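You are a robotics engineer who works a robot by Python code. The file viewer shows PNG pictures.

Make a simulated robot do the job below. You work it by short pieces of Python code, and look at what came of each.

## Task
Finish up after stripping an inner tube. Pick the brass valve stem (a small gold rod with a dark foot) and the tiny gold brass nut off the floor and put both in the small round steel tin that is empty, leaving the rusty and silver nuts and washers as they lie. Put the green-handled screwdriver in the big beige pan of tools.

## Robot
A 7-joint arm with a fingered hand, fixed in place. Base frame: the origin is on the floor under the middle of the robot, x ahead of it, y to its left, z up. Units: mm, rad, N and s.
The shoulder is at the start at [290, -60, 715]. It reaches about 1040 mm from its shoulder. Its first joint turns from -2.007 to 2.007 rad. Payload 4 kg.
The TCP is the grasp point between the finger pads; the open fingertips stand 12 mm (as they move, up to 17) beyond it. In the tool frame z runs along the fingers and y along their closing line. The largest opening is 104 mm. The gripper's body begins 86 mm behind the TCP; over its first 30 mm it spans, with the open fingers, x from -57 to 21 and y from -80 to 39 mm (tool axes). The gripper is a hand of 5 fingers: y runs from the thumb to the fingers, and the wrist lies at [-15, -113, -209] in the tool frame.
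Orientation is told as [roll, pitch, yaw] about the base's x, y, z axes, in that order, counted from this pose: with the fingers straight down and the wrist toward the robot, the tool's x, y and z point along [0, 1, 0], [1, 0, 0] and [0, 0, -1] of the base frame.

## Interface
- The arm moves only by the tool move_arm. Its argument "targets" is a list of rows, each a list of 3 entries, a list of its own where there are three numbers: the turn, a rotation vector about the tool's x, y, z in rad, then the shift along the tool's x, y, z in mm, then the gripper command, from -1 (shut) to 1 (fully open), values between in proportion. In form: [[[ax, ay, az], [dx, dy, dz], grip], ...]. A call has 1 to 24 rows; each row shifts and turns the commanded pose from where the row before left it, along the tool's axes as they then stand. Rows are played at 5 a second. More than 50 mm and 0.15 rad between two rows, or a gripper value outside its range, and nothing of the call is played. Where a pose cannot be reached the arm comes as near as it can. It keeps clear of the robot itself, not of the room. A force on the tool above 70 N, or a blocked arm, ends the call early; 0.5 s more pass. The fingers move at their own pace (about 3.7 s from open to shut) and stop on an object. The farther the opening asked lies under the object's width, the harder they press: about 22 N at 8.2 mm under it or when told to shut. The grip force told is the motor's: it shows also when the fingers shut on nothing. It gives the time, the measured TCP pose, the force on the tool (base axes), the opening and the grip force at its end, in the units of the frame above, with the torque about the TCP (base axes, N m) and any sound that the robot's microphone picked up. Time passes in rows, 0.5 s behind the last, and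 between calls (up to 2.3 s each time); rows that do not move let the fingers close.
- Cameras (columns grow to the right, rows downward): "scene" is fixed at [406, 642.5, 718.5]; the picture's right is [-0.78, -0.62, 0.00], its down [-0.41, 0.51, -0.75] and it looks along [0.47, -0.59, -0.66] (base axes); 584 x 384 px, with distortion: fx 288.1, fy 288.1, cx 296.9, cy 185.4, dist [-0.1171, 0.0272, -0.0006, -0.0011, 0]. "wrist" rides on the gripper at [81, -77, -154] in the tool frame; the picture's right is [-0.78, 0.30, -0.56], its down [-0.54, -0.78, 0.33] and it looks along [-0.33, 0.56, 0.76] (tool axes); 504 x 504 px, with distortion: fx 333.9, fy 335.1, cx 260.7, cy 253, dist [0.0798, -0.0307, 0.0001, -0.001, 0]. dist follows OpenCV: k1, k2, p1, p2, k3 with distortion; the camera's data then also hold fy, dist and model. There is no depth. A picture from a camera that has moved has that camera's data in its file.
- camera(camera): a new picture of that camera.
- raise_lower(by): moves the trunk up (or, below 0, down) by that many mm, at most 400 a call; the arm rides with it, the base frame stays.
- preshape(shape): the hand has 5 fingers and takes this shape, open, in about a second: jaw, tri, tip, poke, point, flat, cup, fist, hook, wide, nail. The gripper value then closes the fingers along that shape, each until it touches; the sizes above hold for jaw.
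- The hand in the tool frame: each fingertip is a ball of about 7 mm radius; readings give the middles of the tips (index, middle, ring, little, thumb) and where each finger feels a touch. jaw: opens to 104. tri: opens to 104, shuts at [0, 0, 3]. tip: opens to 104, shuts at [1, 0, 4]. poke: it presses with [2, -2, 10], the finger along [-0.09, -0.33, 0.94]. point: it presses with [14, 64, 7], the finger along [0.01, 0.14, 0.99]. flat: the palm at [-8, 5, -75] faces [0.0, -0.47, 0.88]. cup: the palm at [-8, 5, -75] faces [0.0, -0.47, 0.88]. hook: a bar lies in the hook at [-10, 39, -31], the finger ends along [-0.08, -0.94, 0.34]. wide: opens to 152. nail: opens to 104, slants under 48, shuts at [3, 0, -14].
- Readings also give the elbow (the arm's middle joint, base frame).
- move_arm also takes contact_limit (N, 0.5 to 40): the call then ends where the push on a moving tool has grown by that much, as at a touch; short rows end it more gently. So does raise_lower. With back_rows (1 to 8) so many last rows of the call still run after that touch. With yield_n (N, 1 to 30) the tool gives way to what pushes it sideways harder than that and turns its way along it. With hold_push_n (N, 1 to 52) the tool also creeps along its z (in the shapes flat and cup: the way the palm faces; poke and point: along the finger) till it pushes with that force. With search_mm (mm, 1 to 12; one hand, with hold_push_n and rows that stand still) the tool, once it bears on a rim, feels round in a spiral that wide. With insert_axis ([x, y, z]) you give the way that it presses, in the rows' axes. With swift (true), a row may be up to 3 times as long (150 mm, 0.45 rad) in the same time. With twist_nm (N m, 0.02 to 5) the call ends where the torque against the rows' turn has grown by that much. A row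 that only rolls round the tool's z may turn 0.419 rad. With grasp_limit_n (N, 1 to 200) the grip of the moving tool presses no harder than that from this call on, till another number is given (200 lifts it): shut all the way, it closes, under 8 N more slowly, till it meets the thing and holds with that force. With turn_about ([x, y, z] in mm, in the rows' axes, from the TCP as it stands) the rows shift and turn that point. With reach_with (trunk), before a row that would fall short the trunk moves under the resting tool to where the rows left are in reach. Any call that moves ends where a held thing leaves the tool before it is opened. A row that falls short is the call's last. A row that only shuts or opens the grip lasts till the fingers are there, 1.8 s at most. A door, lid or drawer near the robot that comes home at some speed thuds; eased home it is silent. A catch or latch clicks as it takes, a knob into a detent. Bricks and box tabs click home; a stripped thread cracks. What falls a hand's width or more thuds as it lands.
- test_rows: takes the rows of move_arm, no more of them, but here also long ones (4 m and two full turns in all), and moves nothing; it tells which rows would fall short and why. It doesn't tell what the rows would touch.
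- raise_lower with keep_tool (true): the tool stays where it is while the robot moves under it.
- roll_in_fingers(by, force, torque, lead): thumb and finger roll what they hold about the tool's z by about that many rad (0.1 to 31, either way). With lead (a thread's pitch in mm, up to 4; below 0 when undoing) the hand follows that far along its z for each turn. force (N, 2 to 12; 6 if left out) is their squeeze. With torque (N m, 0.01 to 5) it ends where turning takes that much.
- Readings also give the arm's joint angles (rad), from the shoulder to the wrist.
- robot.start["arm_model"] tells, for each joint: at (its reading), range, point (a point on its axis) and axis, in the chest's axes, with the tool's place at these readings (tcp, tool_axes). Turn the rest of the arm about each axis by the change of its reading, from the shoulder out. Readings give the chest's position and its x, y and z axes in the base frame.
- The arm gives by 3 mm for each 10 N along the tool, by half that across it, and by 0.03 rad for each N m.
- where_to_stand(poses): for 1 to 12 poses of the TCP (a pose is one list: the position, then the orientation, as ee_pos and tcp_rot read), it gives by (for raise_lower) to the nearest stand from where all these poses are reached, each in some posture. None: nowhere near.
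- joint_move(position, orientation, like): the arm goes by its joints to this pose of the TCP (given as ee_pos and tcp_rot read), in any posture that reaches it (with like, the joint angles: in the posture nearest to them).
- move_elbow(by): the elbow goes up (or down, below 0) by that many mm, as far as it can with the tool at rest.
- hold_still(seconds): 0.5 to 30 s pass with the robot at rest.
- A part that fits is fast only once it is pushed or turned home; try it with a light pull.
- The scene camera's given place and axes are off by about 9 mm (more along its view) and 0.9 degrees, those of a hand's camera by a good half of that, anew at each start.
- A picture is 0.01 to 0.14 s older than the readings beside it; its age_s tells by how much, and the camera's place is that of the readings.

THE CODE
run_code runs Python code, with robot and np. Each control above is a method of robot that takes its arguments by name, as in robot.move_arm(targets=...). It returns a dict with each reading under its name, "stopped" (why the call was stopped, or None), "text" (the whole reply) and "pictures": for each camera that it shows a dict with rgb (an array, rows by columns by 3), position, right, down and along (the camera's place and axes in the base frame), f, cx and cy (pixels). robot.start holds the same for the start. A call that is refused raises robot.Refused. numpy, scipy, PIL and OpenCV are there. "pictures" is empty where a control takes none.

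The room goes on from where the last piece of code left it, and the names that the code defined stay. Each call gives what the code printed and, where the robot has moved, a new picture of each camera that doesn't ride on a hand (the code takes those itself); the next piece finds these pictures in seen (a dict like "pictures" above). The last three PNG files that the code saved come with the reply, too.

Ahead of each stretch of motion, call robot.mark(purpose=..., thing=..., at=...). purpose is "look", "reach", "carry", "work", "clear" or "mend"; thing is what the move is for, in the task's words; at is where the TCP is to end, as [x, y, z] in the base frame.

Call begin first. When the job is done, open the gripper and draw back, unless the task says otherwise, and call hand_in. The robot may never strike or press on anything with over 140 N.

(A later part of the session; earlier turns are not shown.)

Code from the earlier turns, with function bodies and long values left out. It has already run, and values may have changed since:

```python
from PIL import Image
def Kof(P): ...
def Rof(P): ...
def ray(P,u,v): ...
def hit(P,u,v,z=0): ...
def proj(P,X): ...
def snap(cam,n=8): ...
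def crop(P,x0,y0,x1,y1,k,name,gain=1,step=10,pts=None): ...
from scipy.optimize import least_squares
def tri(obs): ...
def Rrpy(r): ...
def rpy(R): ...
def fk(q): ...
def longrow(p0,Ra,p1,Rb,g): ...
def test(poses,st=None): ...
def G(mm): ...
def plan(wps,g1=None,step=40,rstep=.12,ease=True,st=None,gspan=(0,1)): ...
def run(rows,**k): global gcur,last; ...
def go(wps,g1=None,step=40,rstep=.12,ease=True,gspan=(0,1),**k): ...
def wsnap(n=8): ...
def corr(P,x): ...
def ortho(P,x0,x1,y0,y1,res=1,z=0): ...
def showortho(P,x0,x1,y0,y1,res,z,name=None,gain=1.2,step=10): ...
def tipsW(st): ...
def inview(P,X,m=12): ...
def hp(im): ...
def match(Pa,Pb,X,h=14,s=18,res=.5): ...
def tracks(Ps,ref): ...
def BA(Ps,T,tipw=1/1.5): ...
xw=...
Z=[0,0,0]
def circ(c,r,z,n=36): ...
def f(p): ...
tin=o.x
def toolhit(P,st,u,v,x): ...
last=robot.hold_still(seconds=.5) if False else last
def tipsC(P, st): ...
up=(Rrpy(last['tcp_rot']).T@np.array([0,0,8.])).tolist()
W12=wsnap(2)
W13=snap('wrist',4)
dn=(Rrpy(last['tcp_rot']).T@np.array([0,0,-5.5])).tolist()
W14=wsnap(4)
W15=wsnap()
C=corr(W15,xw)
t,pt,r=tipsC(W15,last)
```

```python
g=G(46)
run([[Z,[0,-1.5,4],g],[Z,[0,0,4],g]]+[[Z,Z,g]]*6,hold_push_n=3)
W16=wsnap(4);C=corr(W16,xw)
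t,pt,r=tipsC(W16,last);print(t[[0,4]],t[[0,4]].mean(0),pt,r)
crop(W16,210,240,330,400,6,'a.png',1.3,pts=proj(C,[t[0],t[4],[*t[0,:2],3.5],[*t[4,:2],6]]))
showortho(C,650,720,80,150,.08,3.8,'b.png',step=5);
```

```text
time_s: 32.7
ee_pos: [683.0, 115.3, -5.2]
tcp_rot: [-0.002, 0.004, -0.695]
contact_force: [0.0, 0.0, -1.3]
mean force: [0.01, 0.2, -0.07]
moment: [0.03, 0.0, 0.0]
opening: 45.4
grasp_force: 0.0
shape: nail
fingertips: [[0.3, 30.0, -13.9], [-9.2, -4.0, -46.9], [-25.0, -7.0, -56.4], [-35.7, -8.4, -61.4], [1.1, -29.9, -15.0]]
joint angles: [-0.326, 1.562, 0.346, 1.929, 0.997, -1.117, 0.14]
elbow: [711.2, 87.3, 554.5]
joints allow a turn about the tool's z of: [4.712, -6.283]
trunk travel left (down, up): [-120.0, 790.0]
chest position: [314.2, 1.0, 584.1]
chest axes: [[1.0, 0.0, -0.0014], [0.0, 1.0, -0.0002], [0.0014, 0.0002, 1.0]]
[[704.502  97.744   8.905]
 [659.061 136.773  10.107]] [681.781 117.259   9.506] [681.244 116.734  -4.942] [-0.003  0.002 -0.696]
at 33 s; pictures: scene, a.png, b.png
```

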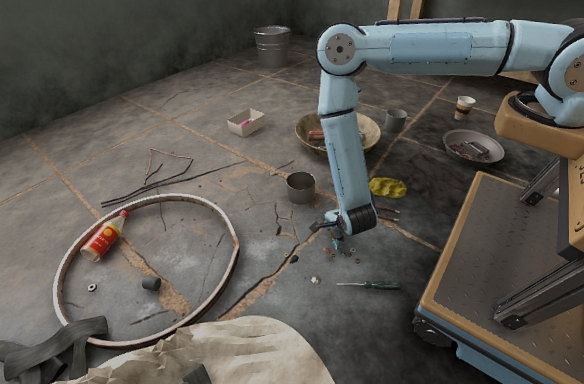

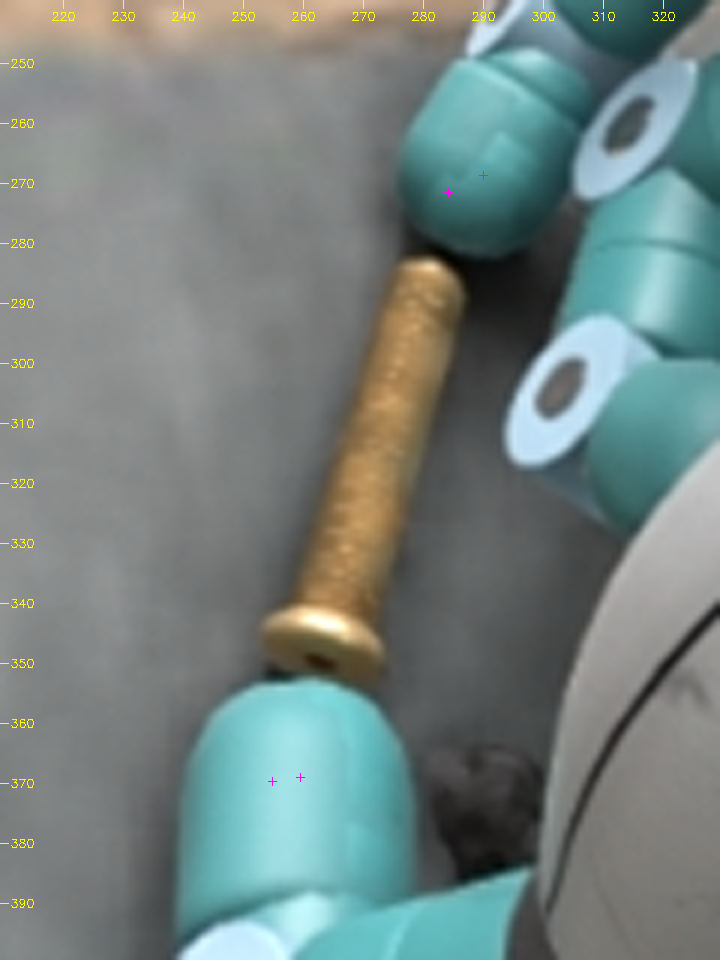

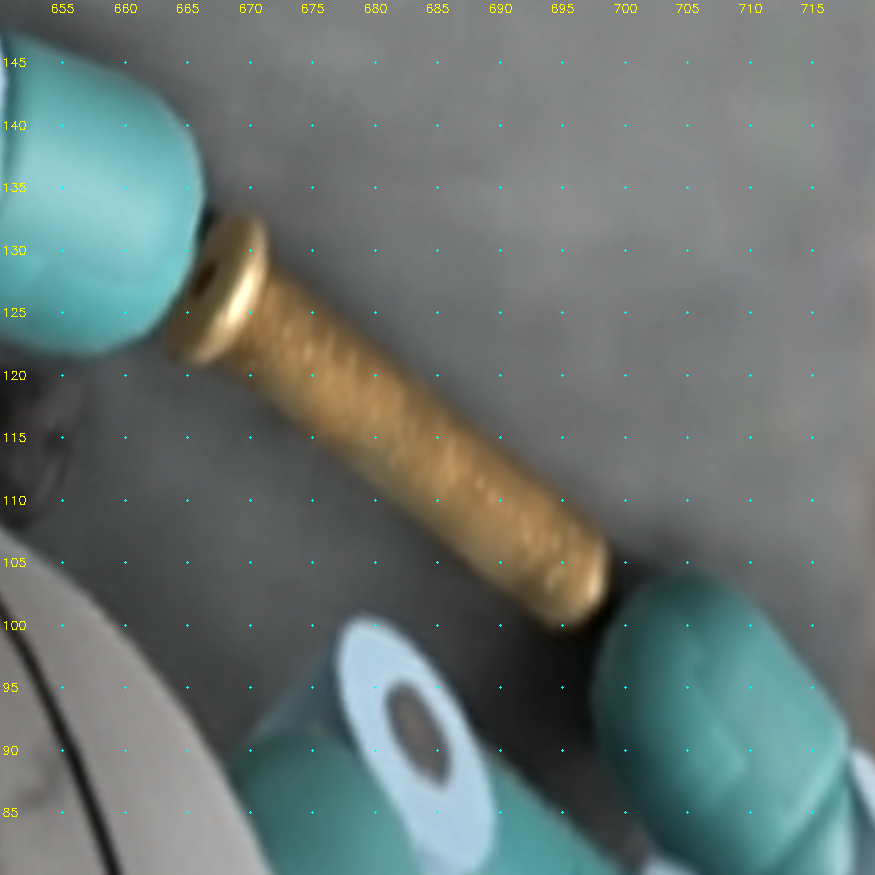

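```python
run([[Z,[-1.2,0,0],g]]+[[Z,Z,g]]*4,hold_push_n=3)
W17=wsnap(4);crop(W17,210,240,330,400,6,'a.png',1.3)
if 'touch' in last:
    run([[Z,Z,-1]]*2,grasp_limit_n=4,hold_push_n=3)
    W18=wsnap(4);crop(W18,210,240,330,400,6,'b.png',1.3)
```

```text
time_s: 33.8
ee_pos: [680.6, 114.7, -7.0]
tcp_rot: [-0.002, 0.003, -0.695]
contact_force: [1.5, 0.5, 2.3]
mean force: [0.83, 0.47, 1.93]
moment: [-0.08, -0.08, 0.06]
opening: 45.5
grasp_force: 0.0
shape: nail
fingertips: [[0.3, 30.0, -13.9], [-9.2, -4.0, -46.9], [-25.0, -7.0, -56.4], [-35.7, -8.4, -61.4], [1.1, -29.9, -15.0]]
touch: [[5.0, 27.3, -5.9], -, -, -, -]
joint angles: [-0.328, 1.566, 0.344, 1.929, 0.995, -1.119, 0.143]
elbow: [711.5, 90.2, 548.3]
joints allow a turn about the tool's z of: [4.712, -6.283]
trunk travel left (down, up): [-120.0, 790.0]
chest position: [314.2, 1.0, 584.1]
chest axes: [[1.0, 0.0, -0.0013], [0.0, 1.0, -0.0002], [0.0013, 0.0002, 1.0]]
time_s: 35.3
ee_pos: [681.6, 117.1, -6.4]
tcp_rot: [-0.002, 0.004, -0.695]
contact_force: [-0.7, -0.3, 0.8]
mean force: [0.23, -0.84, 1.62]
moment: [-0.02, -0.05, -0.02]
opening: 35.7
grasp_force: 4.0
shape: nail
fingertips: [[2.3, 24.5, -14.4], [-9.1, -3.2, -54.2], [-24.7, -7.2, -61.2], [-35.6, -6.8, -67.5], [1.0, -25.9, -15.8]]
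touch: [[2.8, 19.7, -11.5], -, -, -, [0.7, -20.4, -14.4]]
joint angles: [-0.326, 1.566, 0.344, 1.927, 0.993, -1.117, 0.143]
elbow: [709.3, 89.6, 553.5]
joints allow a turn about the tool's z of: [4.712, -6.283]
trunk travel left (down, up): [-120.0, 790.0]
chest position: [314.2, 1.0, 584.1]
chest axes: [[1.0, 0.0, -0.0014], [0.0, 1.0, -0.0002], [0.0014, 0.0002, 1.0]]
at 35 s; pictures: scene, a.png, b.png
```

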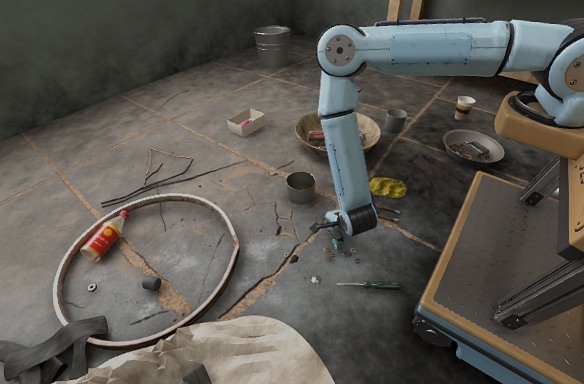

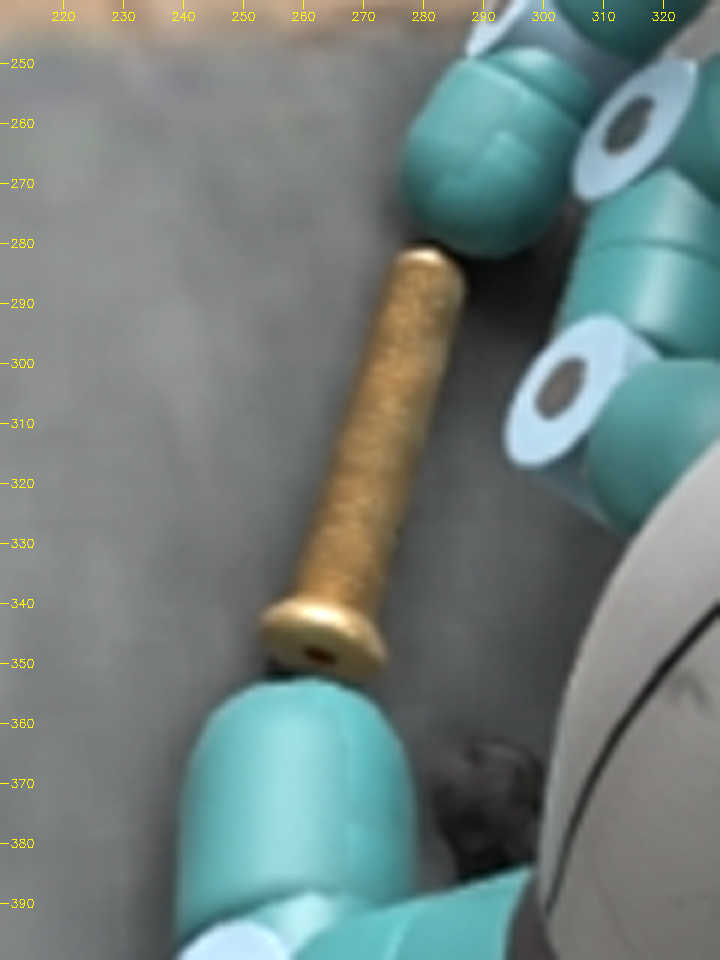

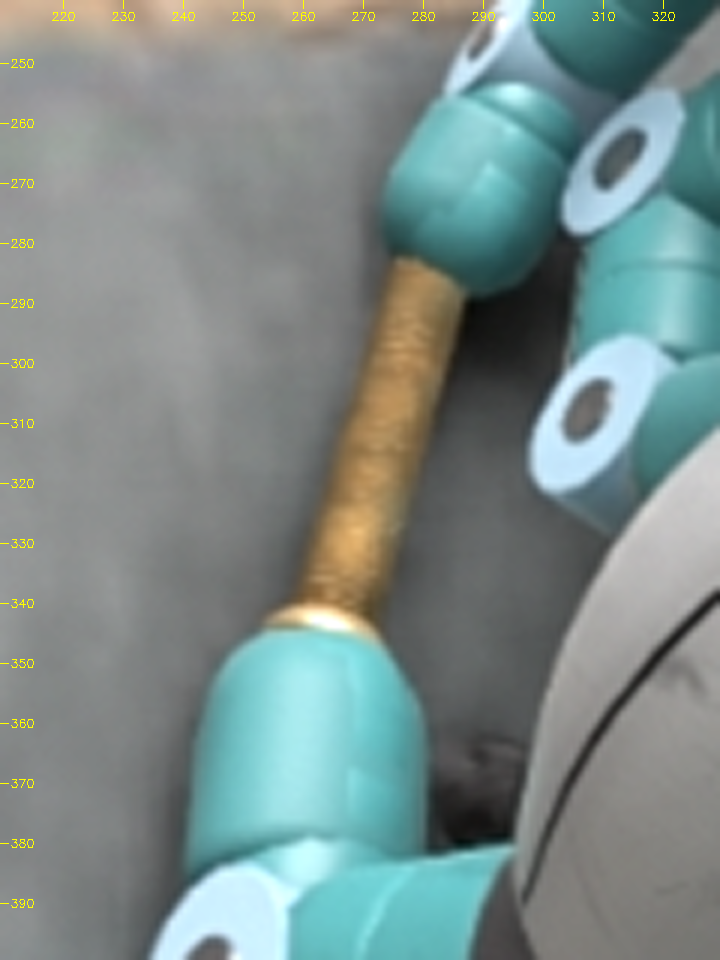

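```python
run([[Z,Z,-1]]*4,hold_push_n=5)
W19=wsnap(4)
robot.mark(purpose='carry',thing='brass valve stem',at=[888,16,45])
run([[Z,[0,0,-3],-1],[Z,[0,0,-5],-1],[Z,[0,0,-8],-1],[Z,[0,0,-8],-1]])
W20=wsnap(4)
def side(Ps,name,box=(225,245,325,385),k=5):
    x0,y0,x1,y1=box;ims=[]
    for P in Ps:
        crop(P,x0,y0,x1,y1,k,'/tmp/t.jpg',1.2);ims.append(np.array(Image.open('/tmp/t.jpg')))
    Image.fromarray(np.hstack(ims)).save(name)
side([W18,W19,W20],'a.png')
```

```text
time_s: 36.4
ee_pos: [681.7, 117.0, -6.7]
tcp_rot: [-0.002, 0.003, -0.695]
contact_force: [0.3, -0.5, 4.3]
mean force: [-0.4, -0.81, 3.79]
moment: [-0.01, -0.01, -0.04]
opening: 35.7
grasp_force: 4.3
shape: nail
fingertips: [[1.5, 25.3, -14.6], [-8.5, -3.3, -55.7], [-24.7, -6.4, -61.5], [-36.3, -7.1, -67.0], [1.0, -25.9, -15.8]]
touch: [[2.5, 19.7, -11.9], -, -, -, [1.1, -20.7, -13.0]]
joint angles: [-0.326, 1.567, 0.344, 1.925, 0.993, -1.119, 0.145]
elbow: [709.3, 89.6, 553.5]
joints allow a turn about the tool's z of: [4.712, -6.283]
trunk travel left (down, up): [-120.0, 790.0]
chest position: [314.1, 1.0, 584.1]
chest axes: [[1.0, 0.0, -0.0013], [0.0, 1.0, -0.0002], [0.0013, 0.0002, 1.0]]
time_s: 37.7
ee_pos: [681.2, 115.3, 14.3]
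tcp_rot: [-0.002, 0.004, -0.695]
contact_force: [0.0, 0.3, 0.6]
moment: [-0.02, -0.03, 0.0]
opening: 35.8
grasp_force: 4.0
shape: nail
fingertips: [[2.3, 25.4, -13.7], [-8.5, -3.3, -55.7], [-24.7, -6.4, -61.5], [-36.3, -7.1, -67.0], [1.0, -25.9, -15.8]]
touch: [[2.0, 19.6, -13.4], -, -, -, [1.2, -20.6, -14.6]]
joint angles: [-0.321, 1.517, 0.353, 1.979, 1.007, -1.122, 0.145]
elbow: [710.8, 90.3, 570.5]
joints allow a turn about the tool's z of: [4.712, -6.283]
trunk travel left (down, up): [-120.0, 790.0]
chest position: [314.2, 1.0, 584.1]
chest axes: [[1.0, 0.0, -0.0014], [0.0, 1.0, -0.0002], [0.0014, 0.0002, 1.0]]
at 38 s; pictures: scene, a.png
```

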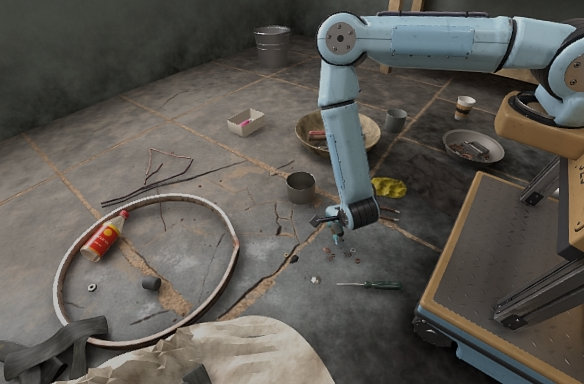

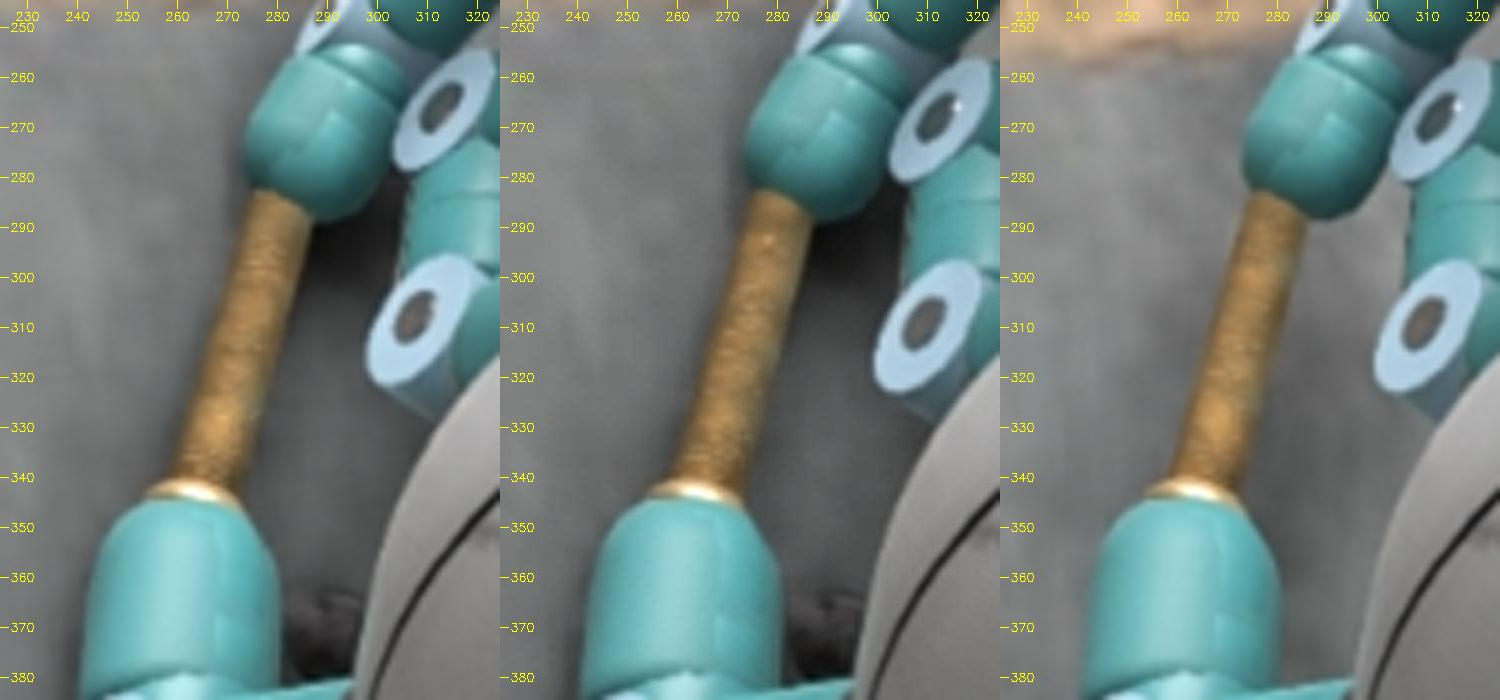

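```python
go([[715,98,68,0,0,-.70],[800,57,104,0,0,-.70],[887,13,98,0,0,-.70]],-1,step=30)
W21=wsnap();crop(W21,0,0,504,504,2,'a.png',1.4,step=50,pts=proj(corr(W21,xw),np.r_[circ(tin,tin[2],tin[3]),circ(tin,tin[2]-2,2)]))
```

```text
time_s: 40.3
ee_pos: [886.1, 12.6, 99.0]
tcp_rot: [0.001, -0.004, -0.705]
contact_force: [1.0, 0.9, -0.5]
moment: [0.01, 0.0, -0.02]
opening: 35.8
grasp_force: 3.6
shape: nail
fingertips: [[2.3, 25.4, -13.7], [-8.5, -3.3, -55.7], [-24.7, -6.4, -61.5], [-36.3, -7.1, -67.0], [1.0, -25.9, -15.8]]
touch: [[2.2, 19.8, -13.3], -, -, -, [1.2, -19.7, -13.7]]
joint angles: [-0.086, 1.271, 0.227, 1.789, 1.073, -0.778, -0.297]
elbow: [730.7, -17.4, 669.3]
joints allow a turn about the tool's z of: [5.061, -4.538]
trunk travel left (down, up): [-120.0, 790.0]
chest position: [314.8, 0.7, 582.5]
chest axes: [[1.0, 0.0001, -0.0015], [-0.0001, 1.0, 0.0], [0.0015, 0.0, 1.0]]
at 40 s; pictures: scene, a.png
```

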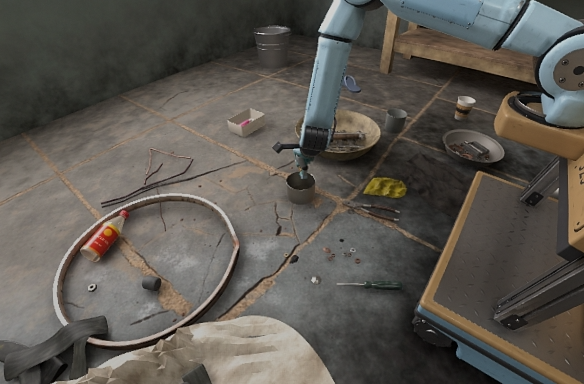

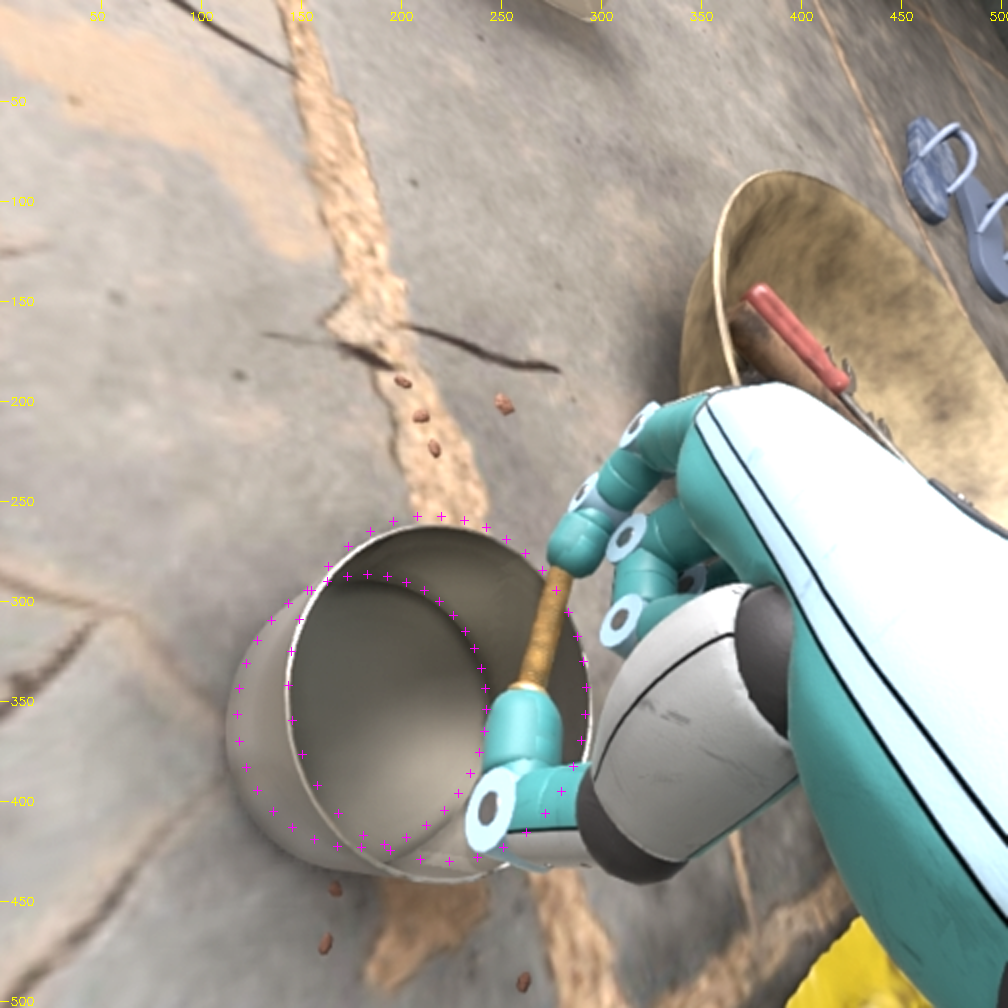

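```python
C=corr(W21,xw)
rimw=[(218,262.5),(143.5,345),(163,286),(294.5,350),(220,441),(170,420),(260,275)];botw=[(112.5,365),(130,417),(165,435)]
def f(p): return [np.linalg.norm(hit(C,*u,p[3])[:2]-p[:2])-p[2] for u in rimw]+[np.linalg.norm(hit(C,*u,0)[:2]-p[:2])-p[2]-.5 for u in botw]
o=least_squares(f,tin);print(o.x,o.fun);tin=o.x
R=Rrpy([0,0,-.7]);p=np.r_[tin[:2],54]+R@np.array([-1,4,0]);print(p)
robot.mark(purpose='carry',thing='brass valve stem',at=p.tolist())
go([[*p,0,0,-.7]],-1,step=14)
W22=wsnap(4);crop(W22,0,0,504,504,2,'a.png',1.3,step=50)
```

```text
[880.788  17.061  52.269  66.73 ] [-0.847 -0.673  0.567 -0.787 -0.041  0.409  1.262 -0.574  0.646  0.037]
[883.203  13.719  54.   ]
time_s: 41.7
ee_pos: [884.0, 13.7, 57.2]
tcp_rot: [0.003, -0.004, -0.705]
contact_force: [-0.5, -0.7, 6.3]
moment: [-0.15, -0.19, -0.05]
opening: 35.9
grasp_force: 4.1
shape: nail
fingertips: [[2.3, 25.4, -13.7], [-8.5, -3.3, -55.7], [-24.7, -6.4, -61.5], [-37.2, -6.8, -67.7], [1.0, -25.9, -15.8]]
touch: [[0.3, 41.2, -11.9], -, -, -, [0.7, -20.1, -13.3]]
joint angles: [-0.082, 1.368, 0.232, 1.716, 1.033, -0.796, -0.272]
elbow: [732.2, -16.9, 629.6]
joints allow a turn about the tool's z of: [5.061, -4.538]
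trunk travel left (down, up): [-120.0, 790.0]
chest position: [314.6, 0.7, 582.9]
chest axes: [[1.0, 0.0, -0.0013], [0.0, 1.0, 0.0], [0.0013, 0.0, 1.0]]
at 42 s; pictures: scene, a.png
```

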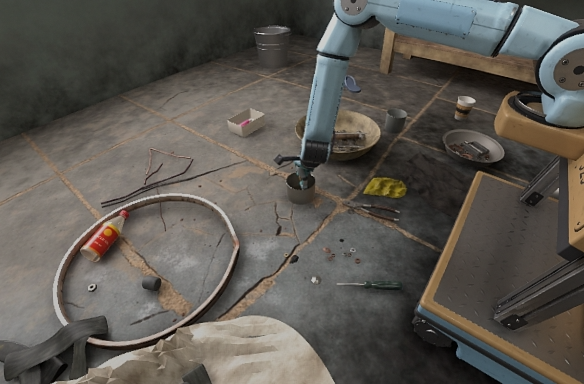

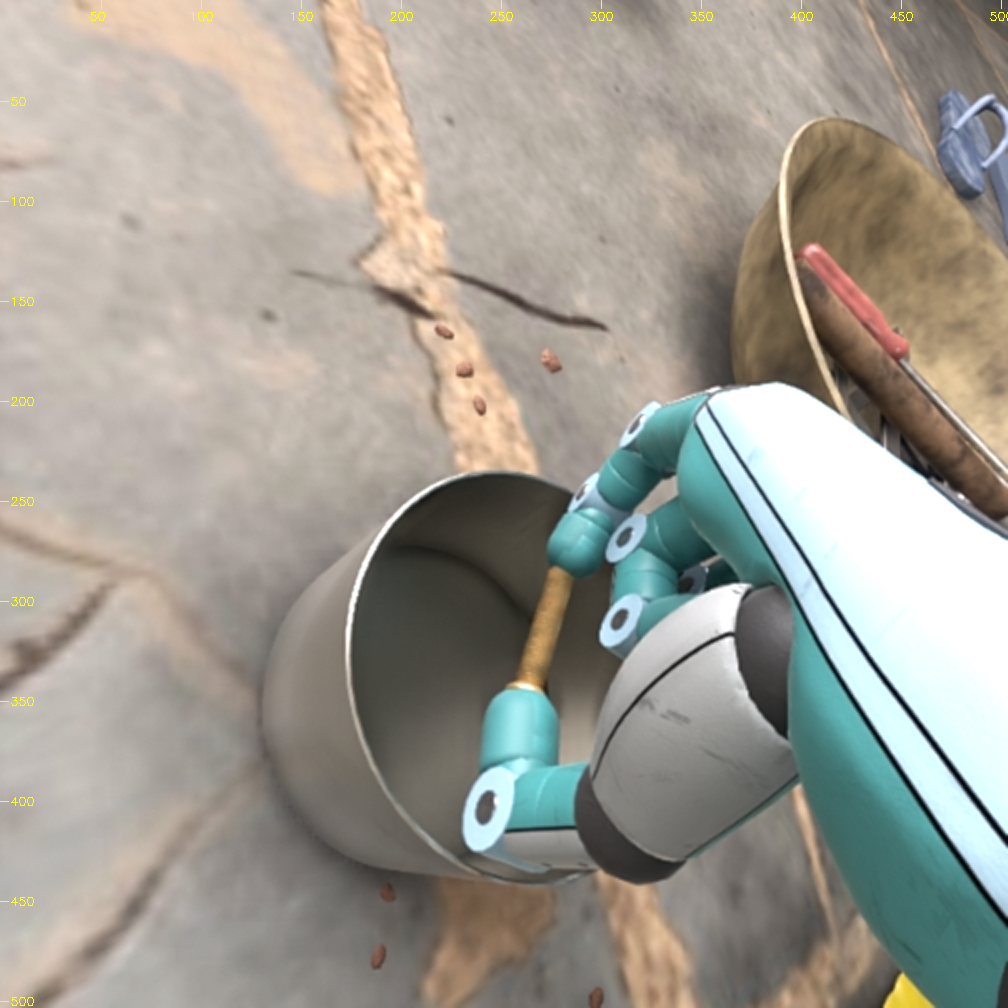

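```python
robot.mark(purpose='clear',thing='brass valve stem',at=[880,16,60])
run([[Z,[0,-4,-6],-1],[Z,Z,G(45)]])
W23=wsnap(4);crop(W23,0,0,504,504,2,'a.png',1.3,step=50)
```

```text
time_s: 43.7
ee_pos: [880.2, 16.0, 61.2]
tcp_rot: [0.002, 0.005, -0.705]
contact_force: [0.7, -0.3, 0.7]
moment: [-0.03, 0.01, 0.02]
opening: 44.4
grasp_force: 0.0
shape: nail
fingertips: [[0.5, 29.7, -13.7], [-8.5, -4.3, -48.3], [-25.0, -6.4, -56.0], [-36.3, -7.9, -61.8], [1.4, -30.6, -14.2]]
joint angles: [-0.084, 1.36, 0.236, 1.731, 1.038, -0.794, -0.272]
elbow: [735.7, -16.9, 633.8]
joints allow a turn about the tool's z of: [5.061, -4.538]
trunk travel left (down, up): [-120.0, 790.0]
chest position: [314.8, 0.7, 582.8]
chest axes: [[1.0, 0.0, -0.0015], [0.0, 1.0, 0.0], [0.0015, 0.0, 1.0]]
at 44 s; pictures: scene, a.png
```

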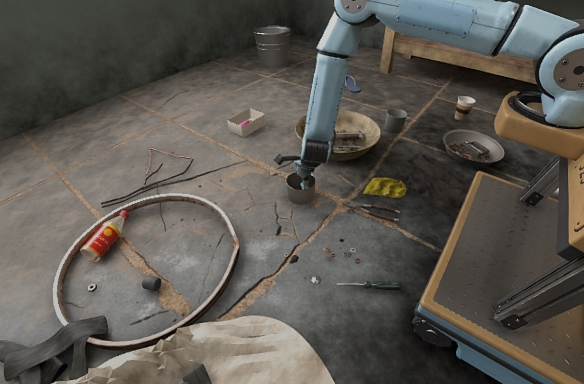

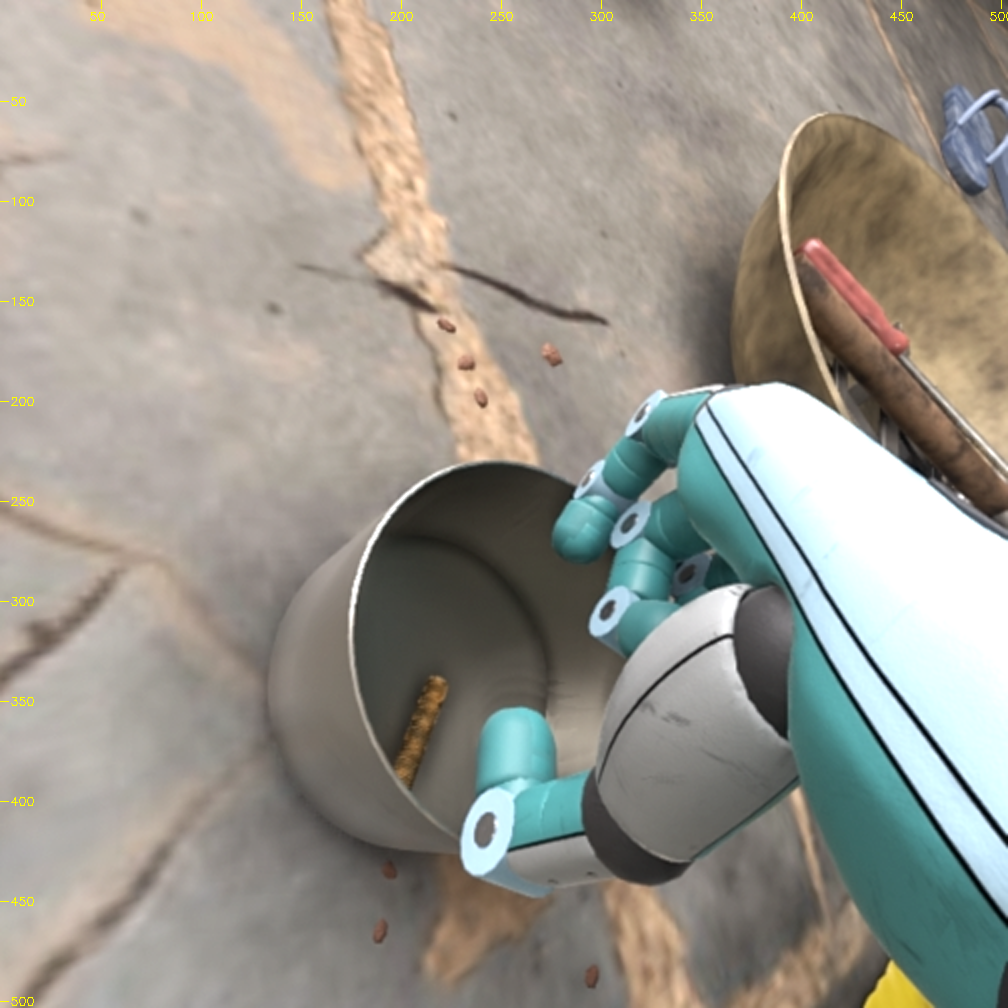

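```python
robot.mark(purpose='reach',thing='tiny gold brass nut',at=[752,256.5,-7])
go([[872,32,100,0,0,-.74],[800,165,92,0,-.02,-1.12],[754,252,40,0,-.04,-1.33],[751.8,256.4,2,0,-.04,-1.337]],G(21),step=36)
W24=wsnap();C=corr(W24,xw)
t,pt,r=tipsC(W24,last);print(t[[0,4]],t[[0,4]].mean(0),pt,r)
crop(W24,210,240,330,400,6,'a.png',1.2,pts=proj(C,[t[0],t[4],[*t[[0,4]].mean(0)[:2],3]]))
showortho(C,725,785,230,290,.07,3,'b.png',step=5,gain=1);
```

```text
time_s: 46.7
ee_pos: [750.9, 254.5, -2.1]
tcp_rot: [-0.001, -0.047, -1.332]
contact_force: [0.5, 0.0, -0.6]
moment: [0.01, 0.02, 0.05]
opening: 21.3
grasp_force: 0.1
shape: nail
fingertips: [[3.7, 17.3, -13.6], [-8.5, -4.3, -48.3], [-24.8, -6.9, -55.7], [-36.3, -7.9, -61.8], [1.8, -18.8, -14.8]]
joint angles: [-0.508, 1.648, 0.503, 1.25, 1.817, -1.232, -0.127]
elbow: [674.1, 160.3, 517.0]
joints allow a turn about the tool's z of: [3.84, -2.793]
trunk travel left (down, up): [-120.0, 790.0]
chest position: [314.7, 1.0, 582.8]
chest axes: [[1.0, 0.0001, -0.0014], [-0.0001, 1.0, -0.0005], [0.0014, 0.0005, 1.0]]
[[758.002 240.472  12.675]
 [747.652 275.125  12.159]] [752.827 257.798  12.417] [750.448 255.755  -1.722] [-0.003 -0.048 -1.333]
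at 47 s; pictures: scene, a.png, b.png
```

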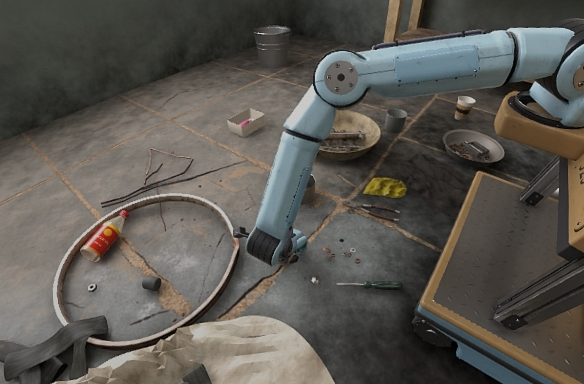

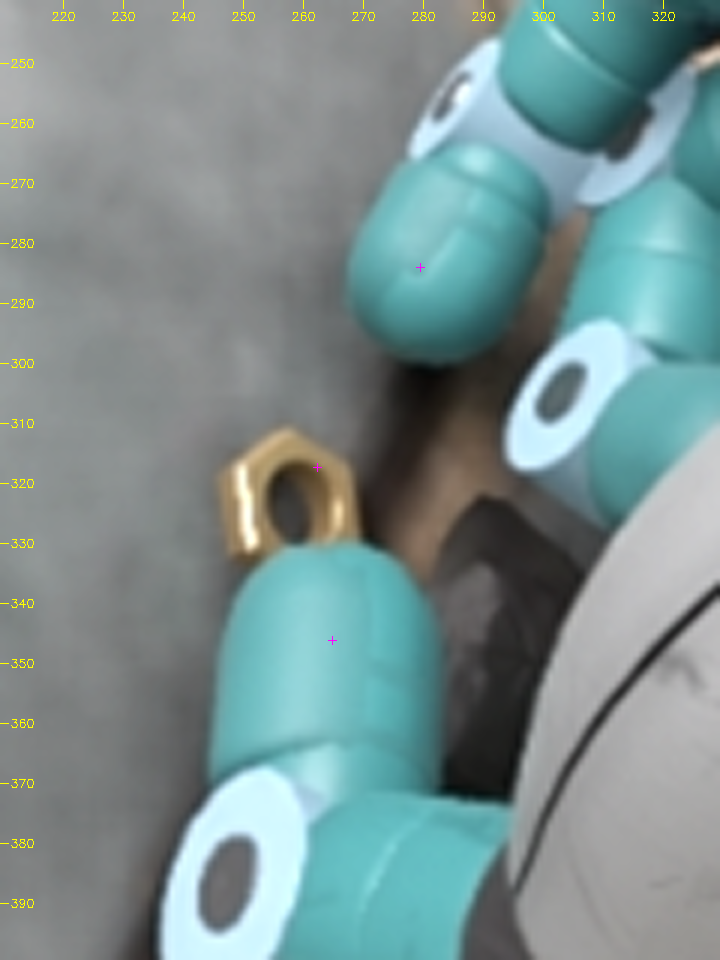

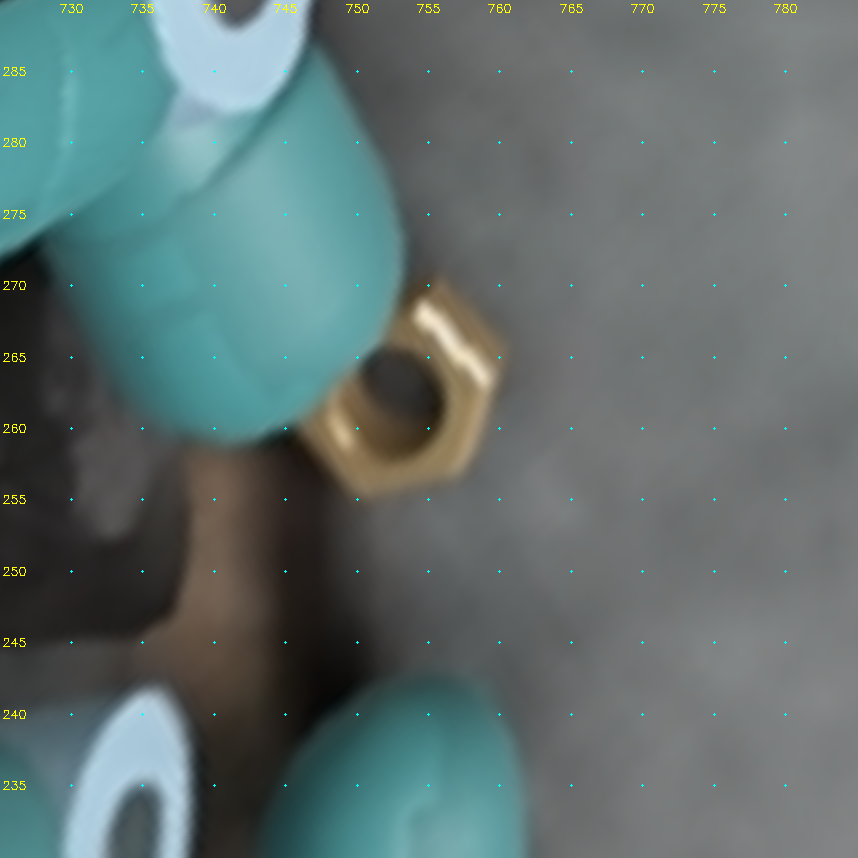

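```python
g=G(21)
run([[Z,[.3,-3.5,0],g]]+[[Z,Z,g]]*7,hold_push_n=3.5)
W25=wsnap();C=corr(W25,xw)
t,pt,r=tipsC(W25,last);print(t[[0,4]],t[[0,4]].mean(0),pt,r)
crop(W25,210,240,330,400,6,'a.png',1.2,pts=proj(C,[t[0],t[4],[*t[[0,4]].mean(0)[:2],3.5]]))
showortho(C,725,785,230,290,.07,3.5,'b.png',step=5,gain=1);
```

```text
time_s: 48.4
ee_pos: [750.7, 258.6, -7.2]
tcp_rot: [-0.001, -0.045, -1.332]
contact_force: [-0.8, 0.1, 4.5]
mean force: [0.19, -0.09, 0.84]
moment: [0.06, 0.02, 0.0]
opening: 21.8
grasp_force: 0.1
shape: nail
fingertips: [[3.0, 17.6, -13.2], [-8.5, -4.3, -48.3], [-24.8, -6.9, -55.7], [-36.3, -7.9, -61.8], [1.6, -18.4, -15.5]]
touch: [-, -, -, -, [-1.3, -18.9, -8.2]]
joint angles: [-0.517, 1.665, 0.504, 1.222, 1.817, -1.232, -0.136]
elbow: [669.7, 165.0, 510.5]
joints allow a turn about the tool's z of: [3.84, -2.793]
trunk travel left (down, up): [-120.0, 790.0]
chest position: [314.6, 1.0, 582.9]
chest axes: [[1.0, 0.0, -0.0013], [0.0, 1.0, -0.0005], [0.0013, 0.0005, 1.0]]
[[756.935 243.994   6.   ]
 [747.104 278.725   6.62 ]] [752.02 261.36   6.31] [750.007 259.774  -8.002] [-0.002 -0.047 -1.334]
at 48 s; pictures: scene, a.png, b.png
```

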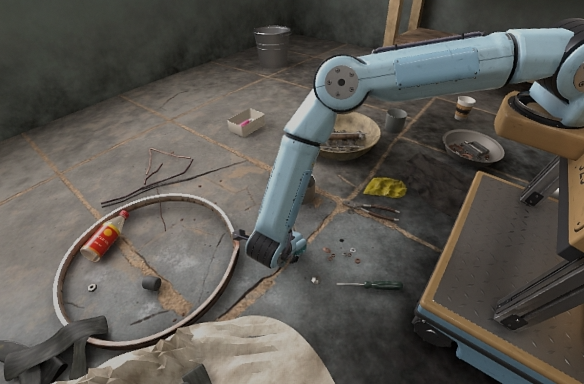

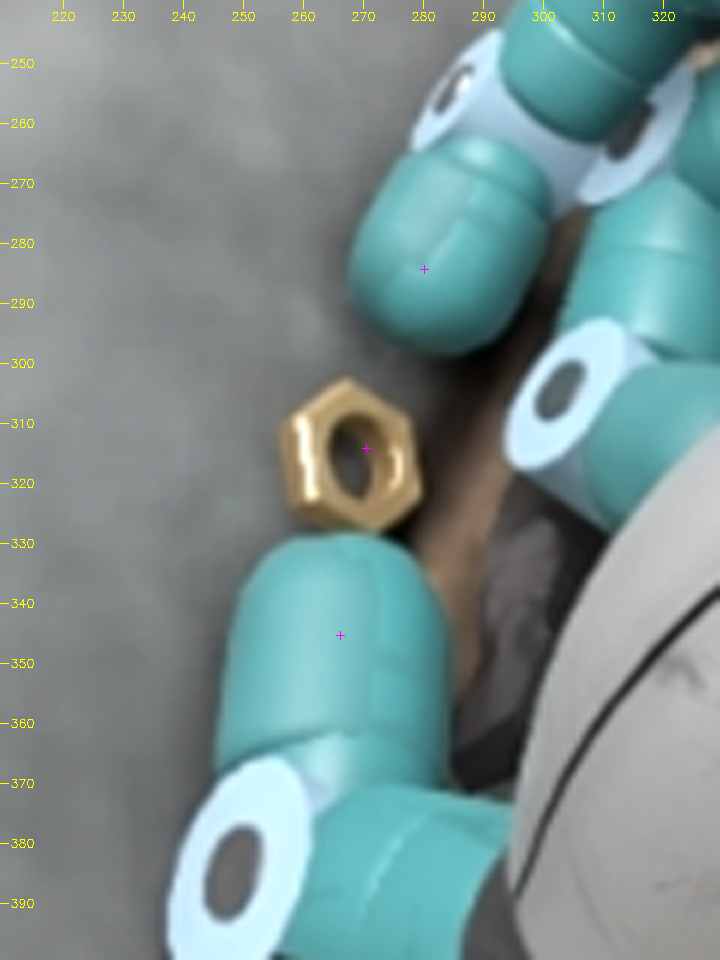

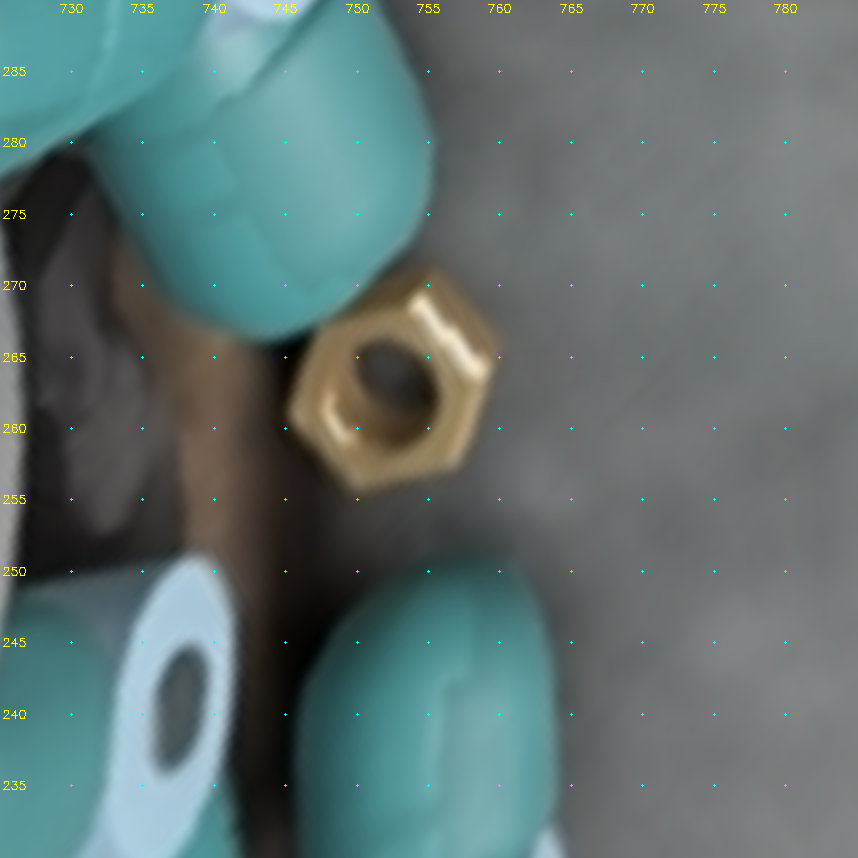

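```python
run([[Z,Z,-1]]*3,grasp_limit_n=5,hold_push_n=4)
W26=wsnap(4);side([W25,W26],'a.png',(235,260,315,360),8)
```

```text
time_s: 50.3
ee_pos: [750.4, 258.2, -6.8]
tcp_rot: [-0.001, -0.045, -1.332]
contact_force: [-0.9, 1.9, 3.2]
mean force: [-0.26, 0.44, 3.65]
moment: [-0.03, -0.02, 0.01]
opening: 7.8
grasp_force: 5.0
shape: nail
fingertips: [[4.2, 9.1, -13.3], [-8.0, -4.8, -54.8], [-24.9, -7.4, -62.4], [-36.3, -7.4, -67.7], [2.4, -12.5, -15.5]]
touch: [[2.1, 6.0, -9.0], -, -, -, [0.8, -7.3, -10.8]]
joint angles: [-0.517, 1.663, 0.504, 1.225, 1.817, -1.232, -0.133]
elbow: [669.7, 165.0, 510.5]
joints allow a turn about the tool's z of: [3.84, -2.793]
trunk travel left (down, up): [-120.0, 790.0]
chest position: [314.7, 1.0, 582.9]
chest axes: [[1.0, 0.0, -0.0013], [0.0, 1.0, -0.0005], [0.0013, 0.0005, 1.0]]
at 50 s; pictures: scene, a.png
```

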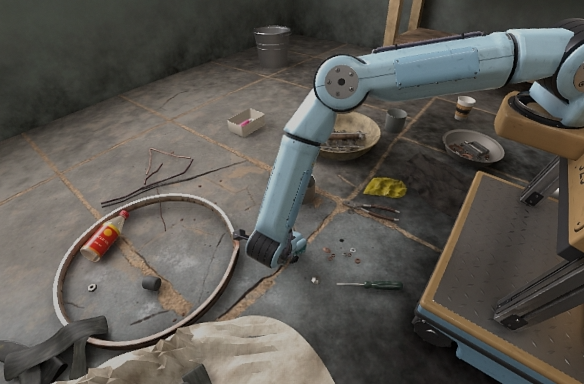

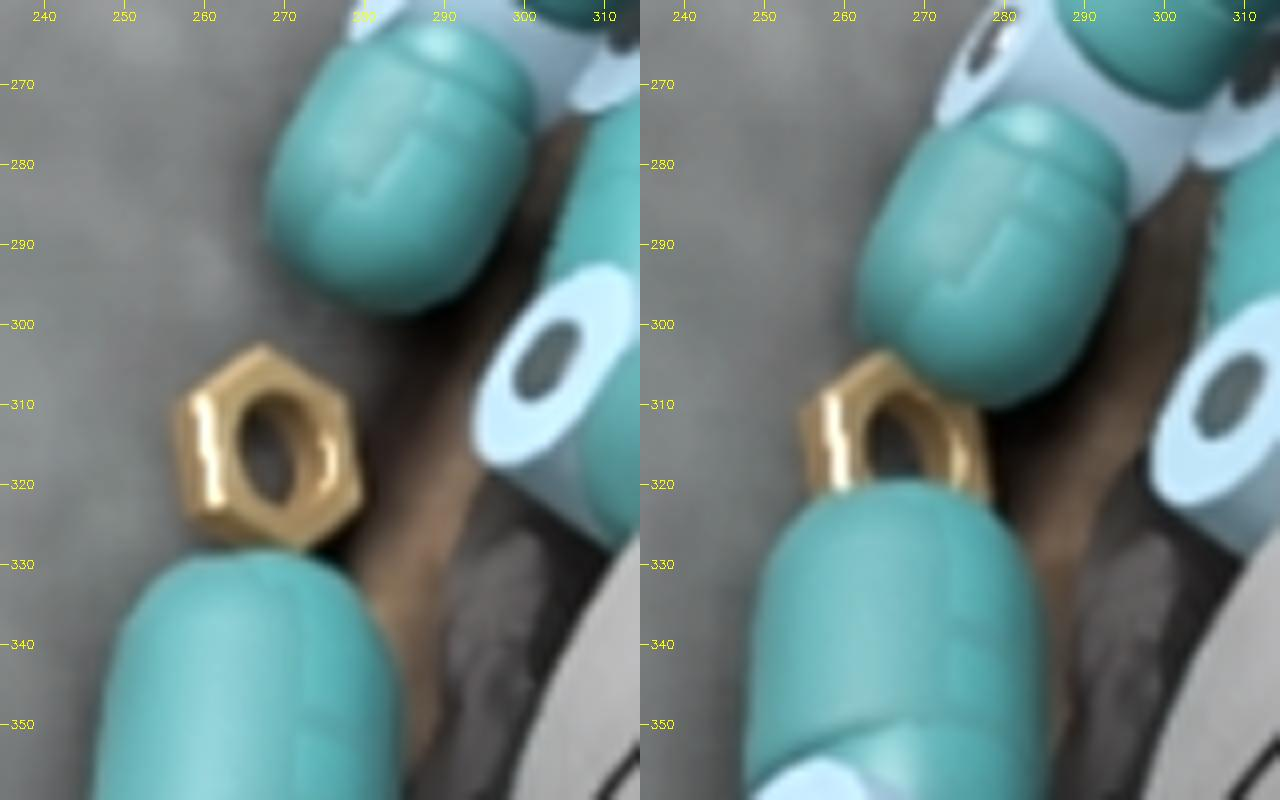

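```python
robot.mark(purpose='carry',thing='tiny gold brass nut',at=[878,16,58])
u=Rrpy(last['tcp_rot']).T@np.array([0,0,1.])
run([[Z,(u*d).tolist(),-1] for d in (4,8,8)])
W27=wsnap(4);side([W26,W27],'a.png',(235,260,315,360),8)
```

```text
time_s: 51.4
ee_pos: [750.5, 257.7, 11.5]
tcp_rot: [-0.001, -0.045, -1.332]
contact_force: [-0.4, 0.6, -0.4]
moment: [-0.03, 0.03, 0.06]
opening: 7.5
grasp_force: 5.3
shape: nail
fingertips: [[4.2, 9.1, -13.3], [-8.5, -3.5, -56.0], [-24.5, -6.1, -64.4], [-37.5, -6.0, -69.1], [3.4, -14.0, -15.3]]
touch: [[0.8, 4.4, -7.6], -, -, -, [1.3, -7.6, -8.3]]
joint angles: [-0.504, 1.623, 0.51, 1.276, 1.819, -1.239, -0.122]
elbow: [675.8, 158.3, 528.6]
joints allow a turn about the tool's z of: [3.84, -2.793]
trunk travel left (down, up): [-119.0, 791.0]
chest position: [314.7, 1.0, 582.8]
chest axes: [[1.0, 0.0, -0.0014], [0.0, 1.0, -0.0005], [0.0014, 0.0005, 1.0]]
at 51 s; pictures: scene, a.png
```

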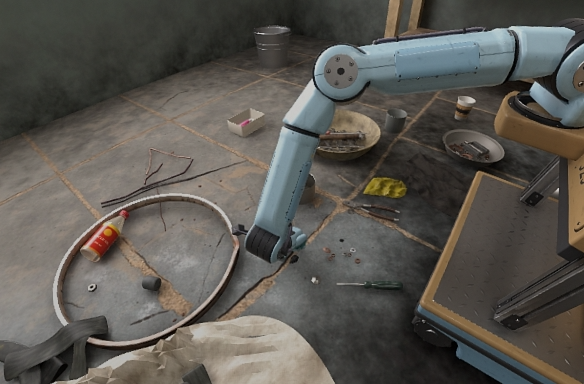

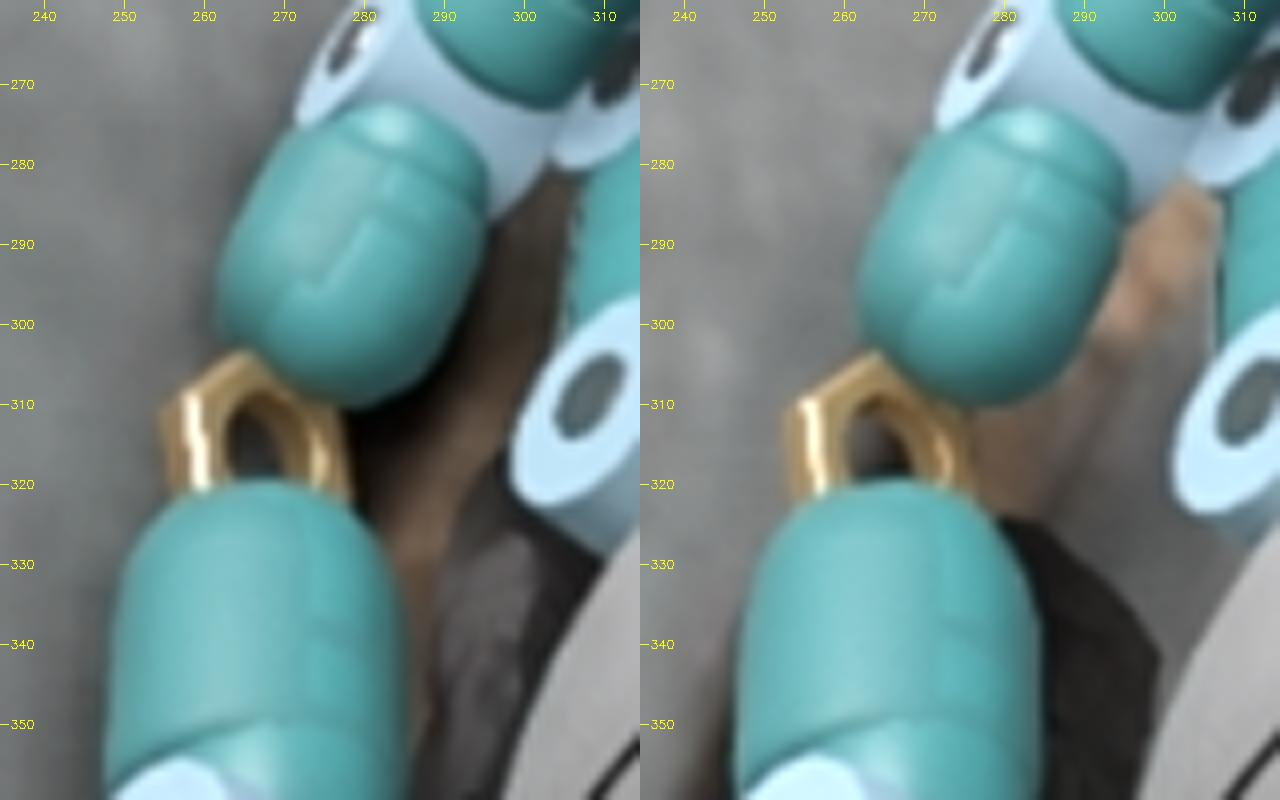

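```python
last=robot.hold_still(seconds=1.0);print(last['text'])
W28=wsnap(4);side([W27,W28],'a.png',(235,260,315,360),8)
```

```text
time_s: 52.4
ee_pos: [750.4, 257.8, 11.4]
tcp_rot: [-0.002, -0.048, -1.334]
contact_force: [0.0, -0.1, -0.4]
mean force: [-0.17, -0.19, -0.04]
moment: [-0.03, 0.0, -0.01]
opening: 7.5
grasp_force: 5.4
shape: nail
fingertips: [[4.2, 9.1, -13.3], [-8.5, -3.5, -56.0], [-24.5, -6.1, -64.4], [-37.5, -6.0, -69.1], [3.4, -14.0, -15.3]]
touch: [[0.4, 4.1, -7.7], -, -, -, [1.1, -7.9, -8.0]]
joint angles: [-0.504, 1.623, 0.51, 1.274, 1.82, -1.241, -0.124]
elbow: [673.1, 163.6, 525.1]
trunk travel left (down, up): [-119.0, 791.0]
chest position: [314.7, 1.0, 582.8]
chest axes: [[1.0, 0.0, -0.0014], [0.0, 1.0, -0.0005], [0.0014, 0.0005, 1.0]]
at 52 s; pictures: scene, a.png
```

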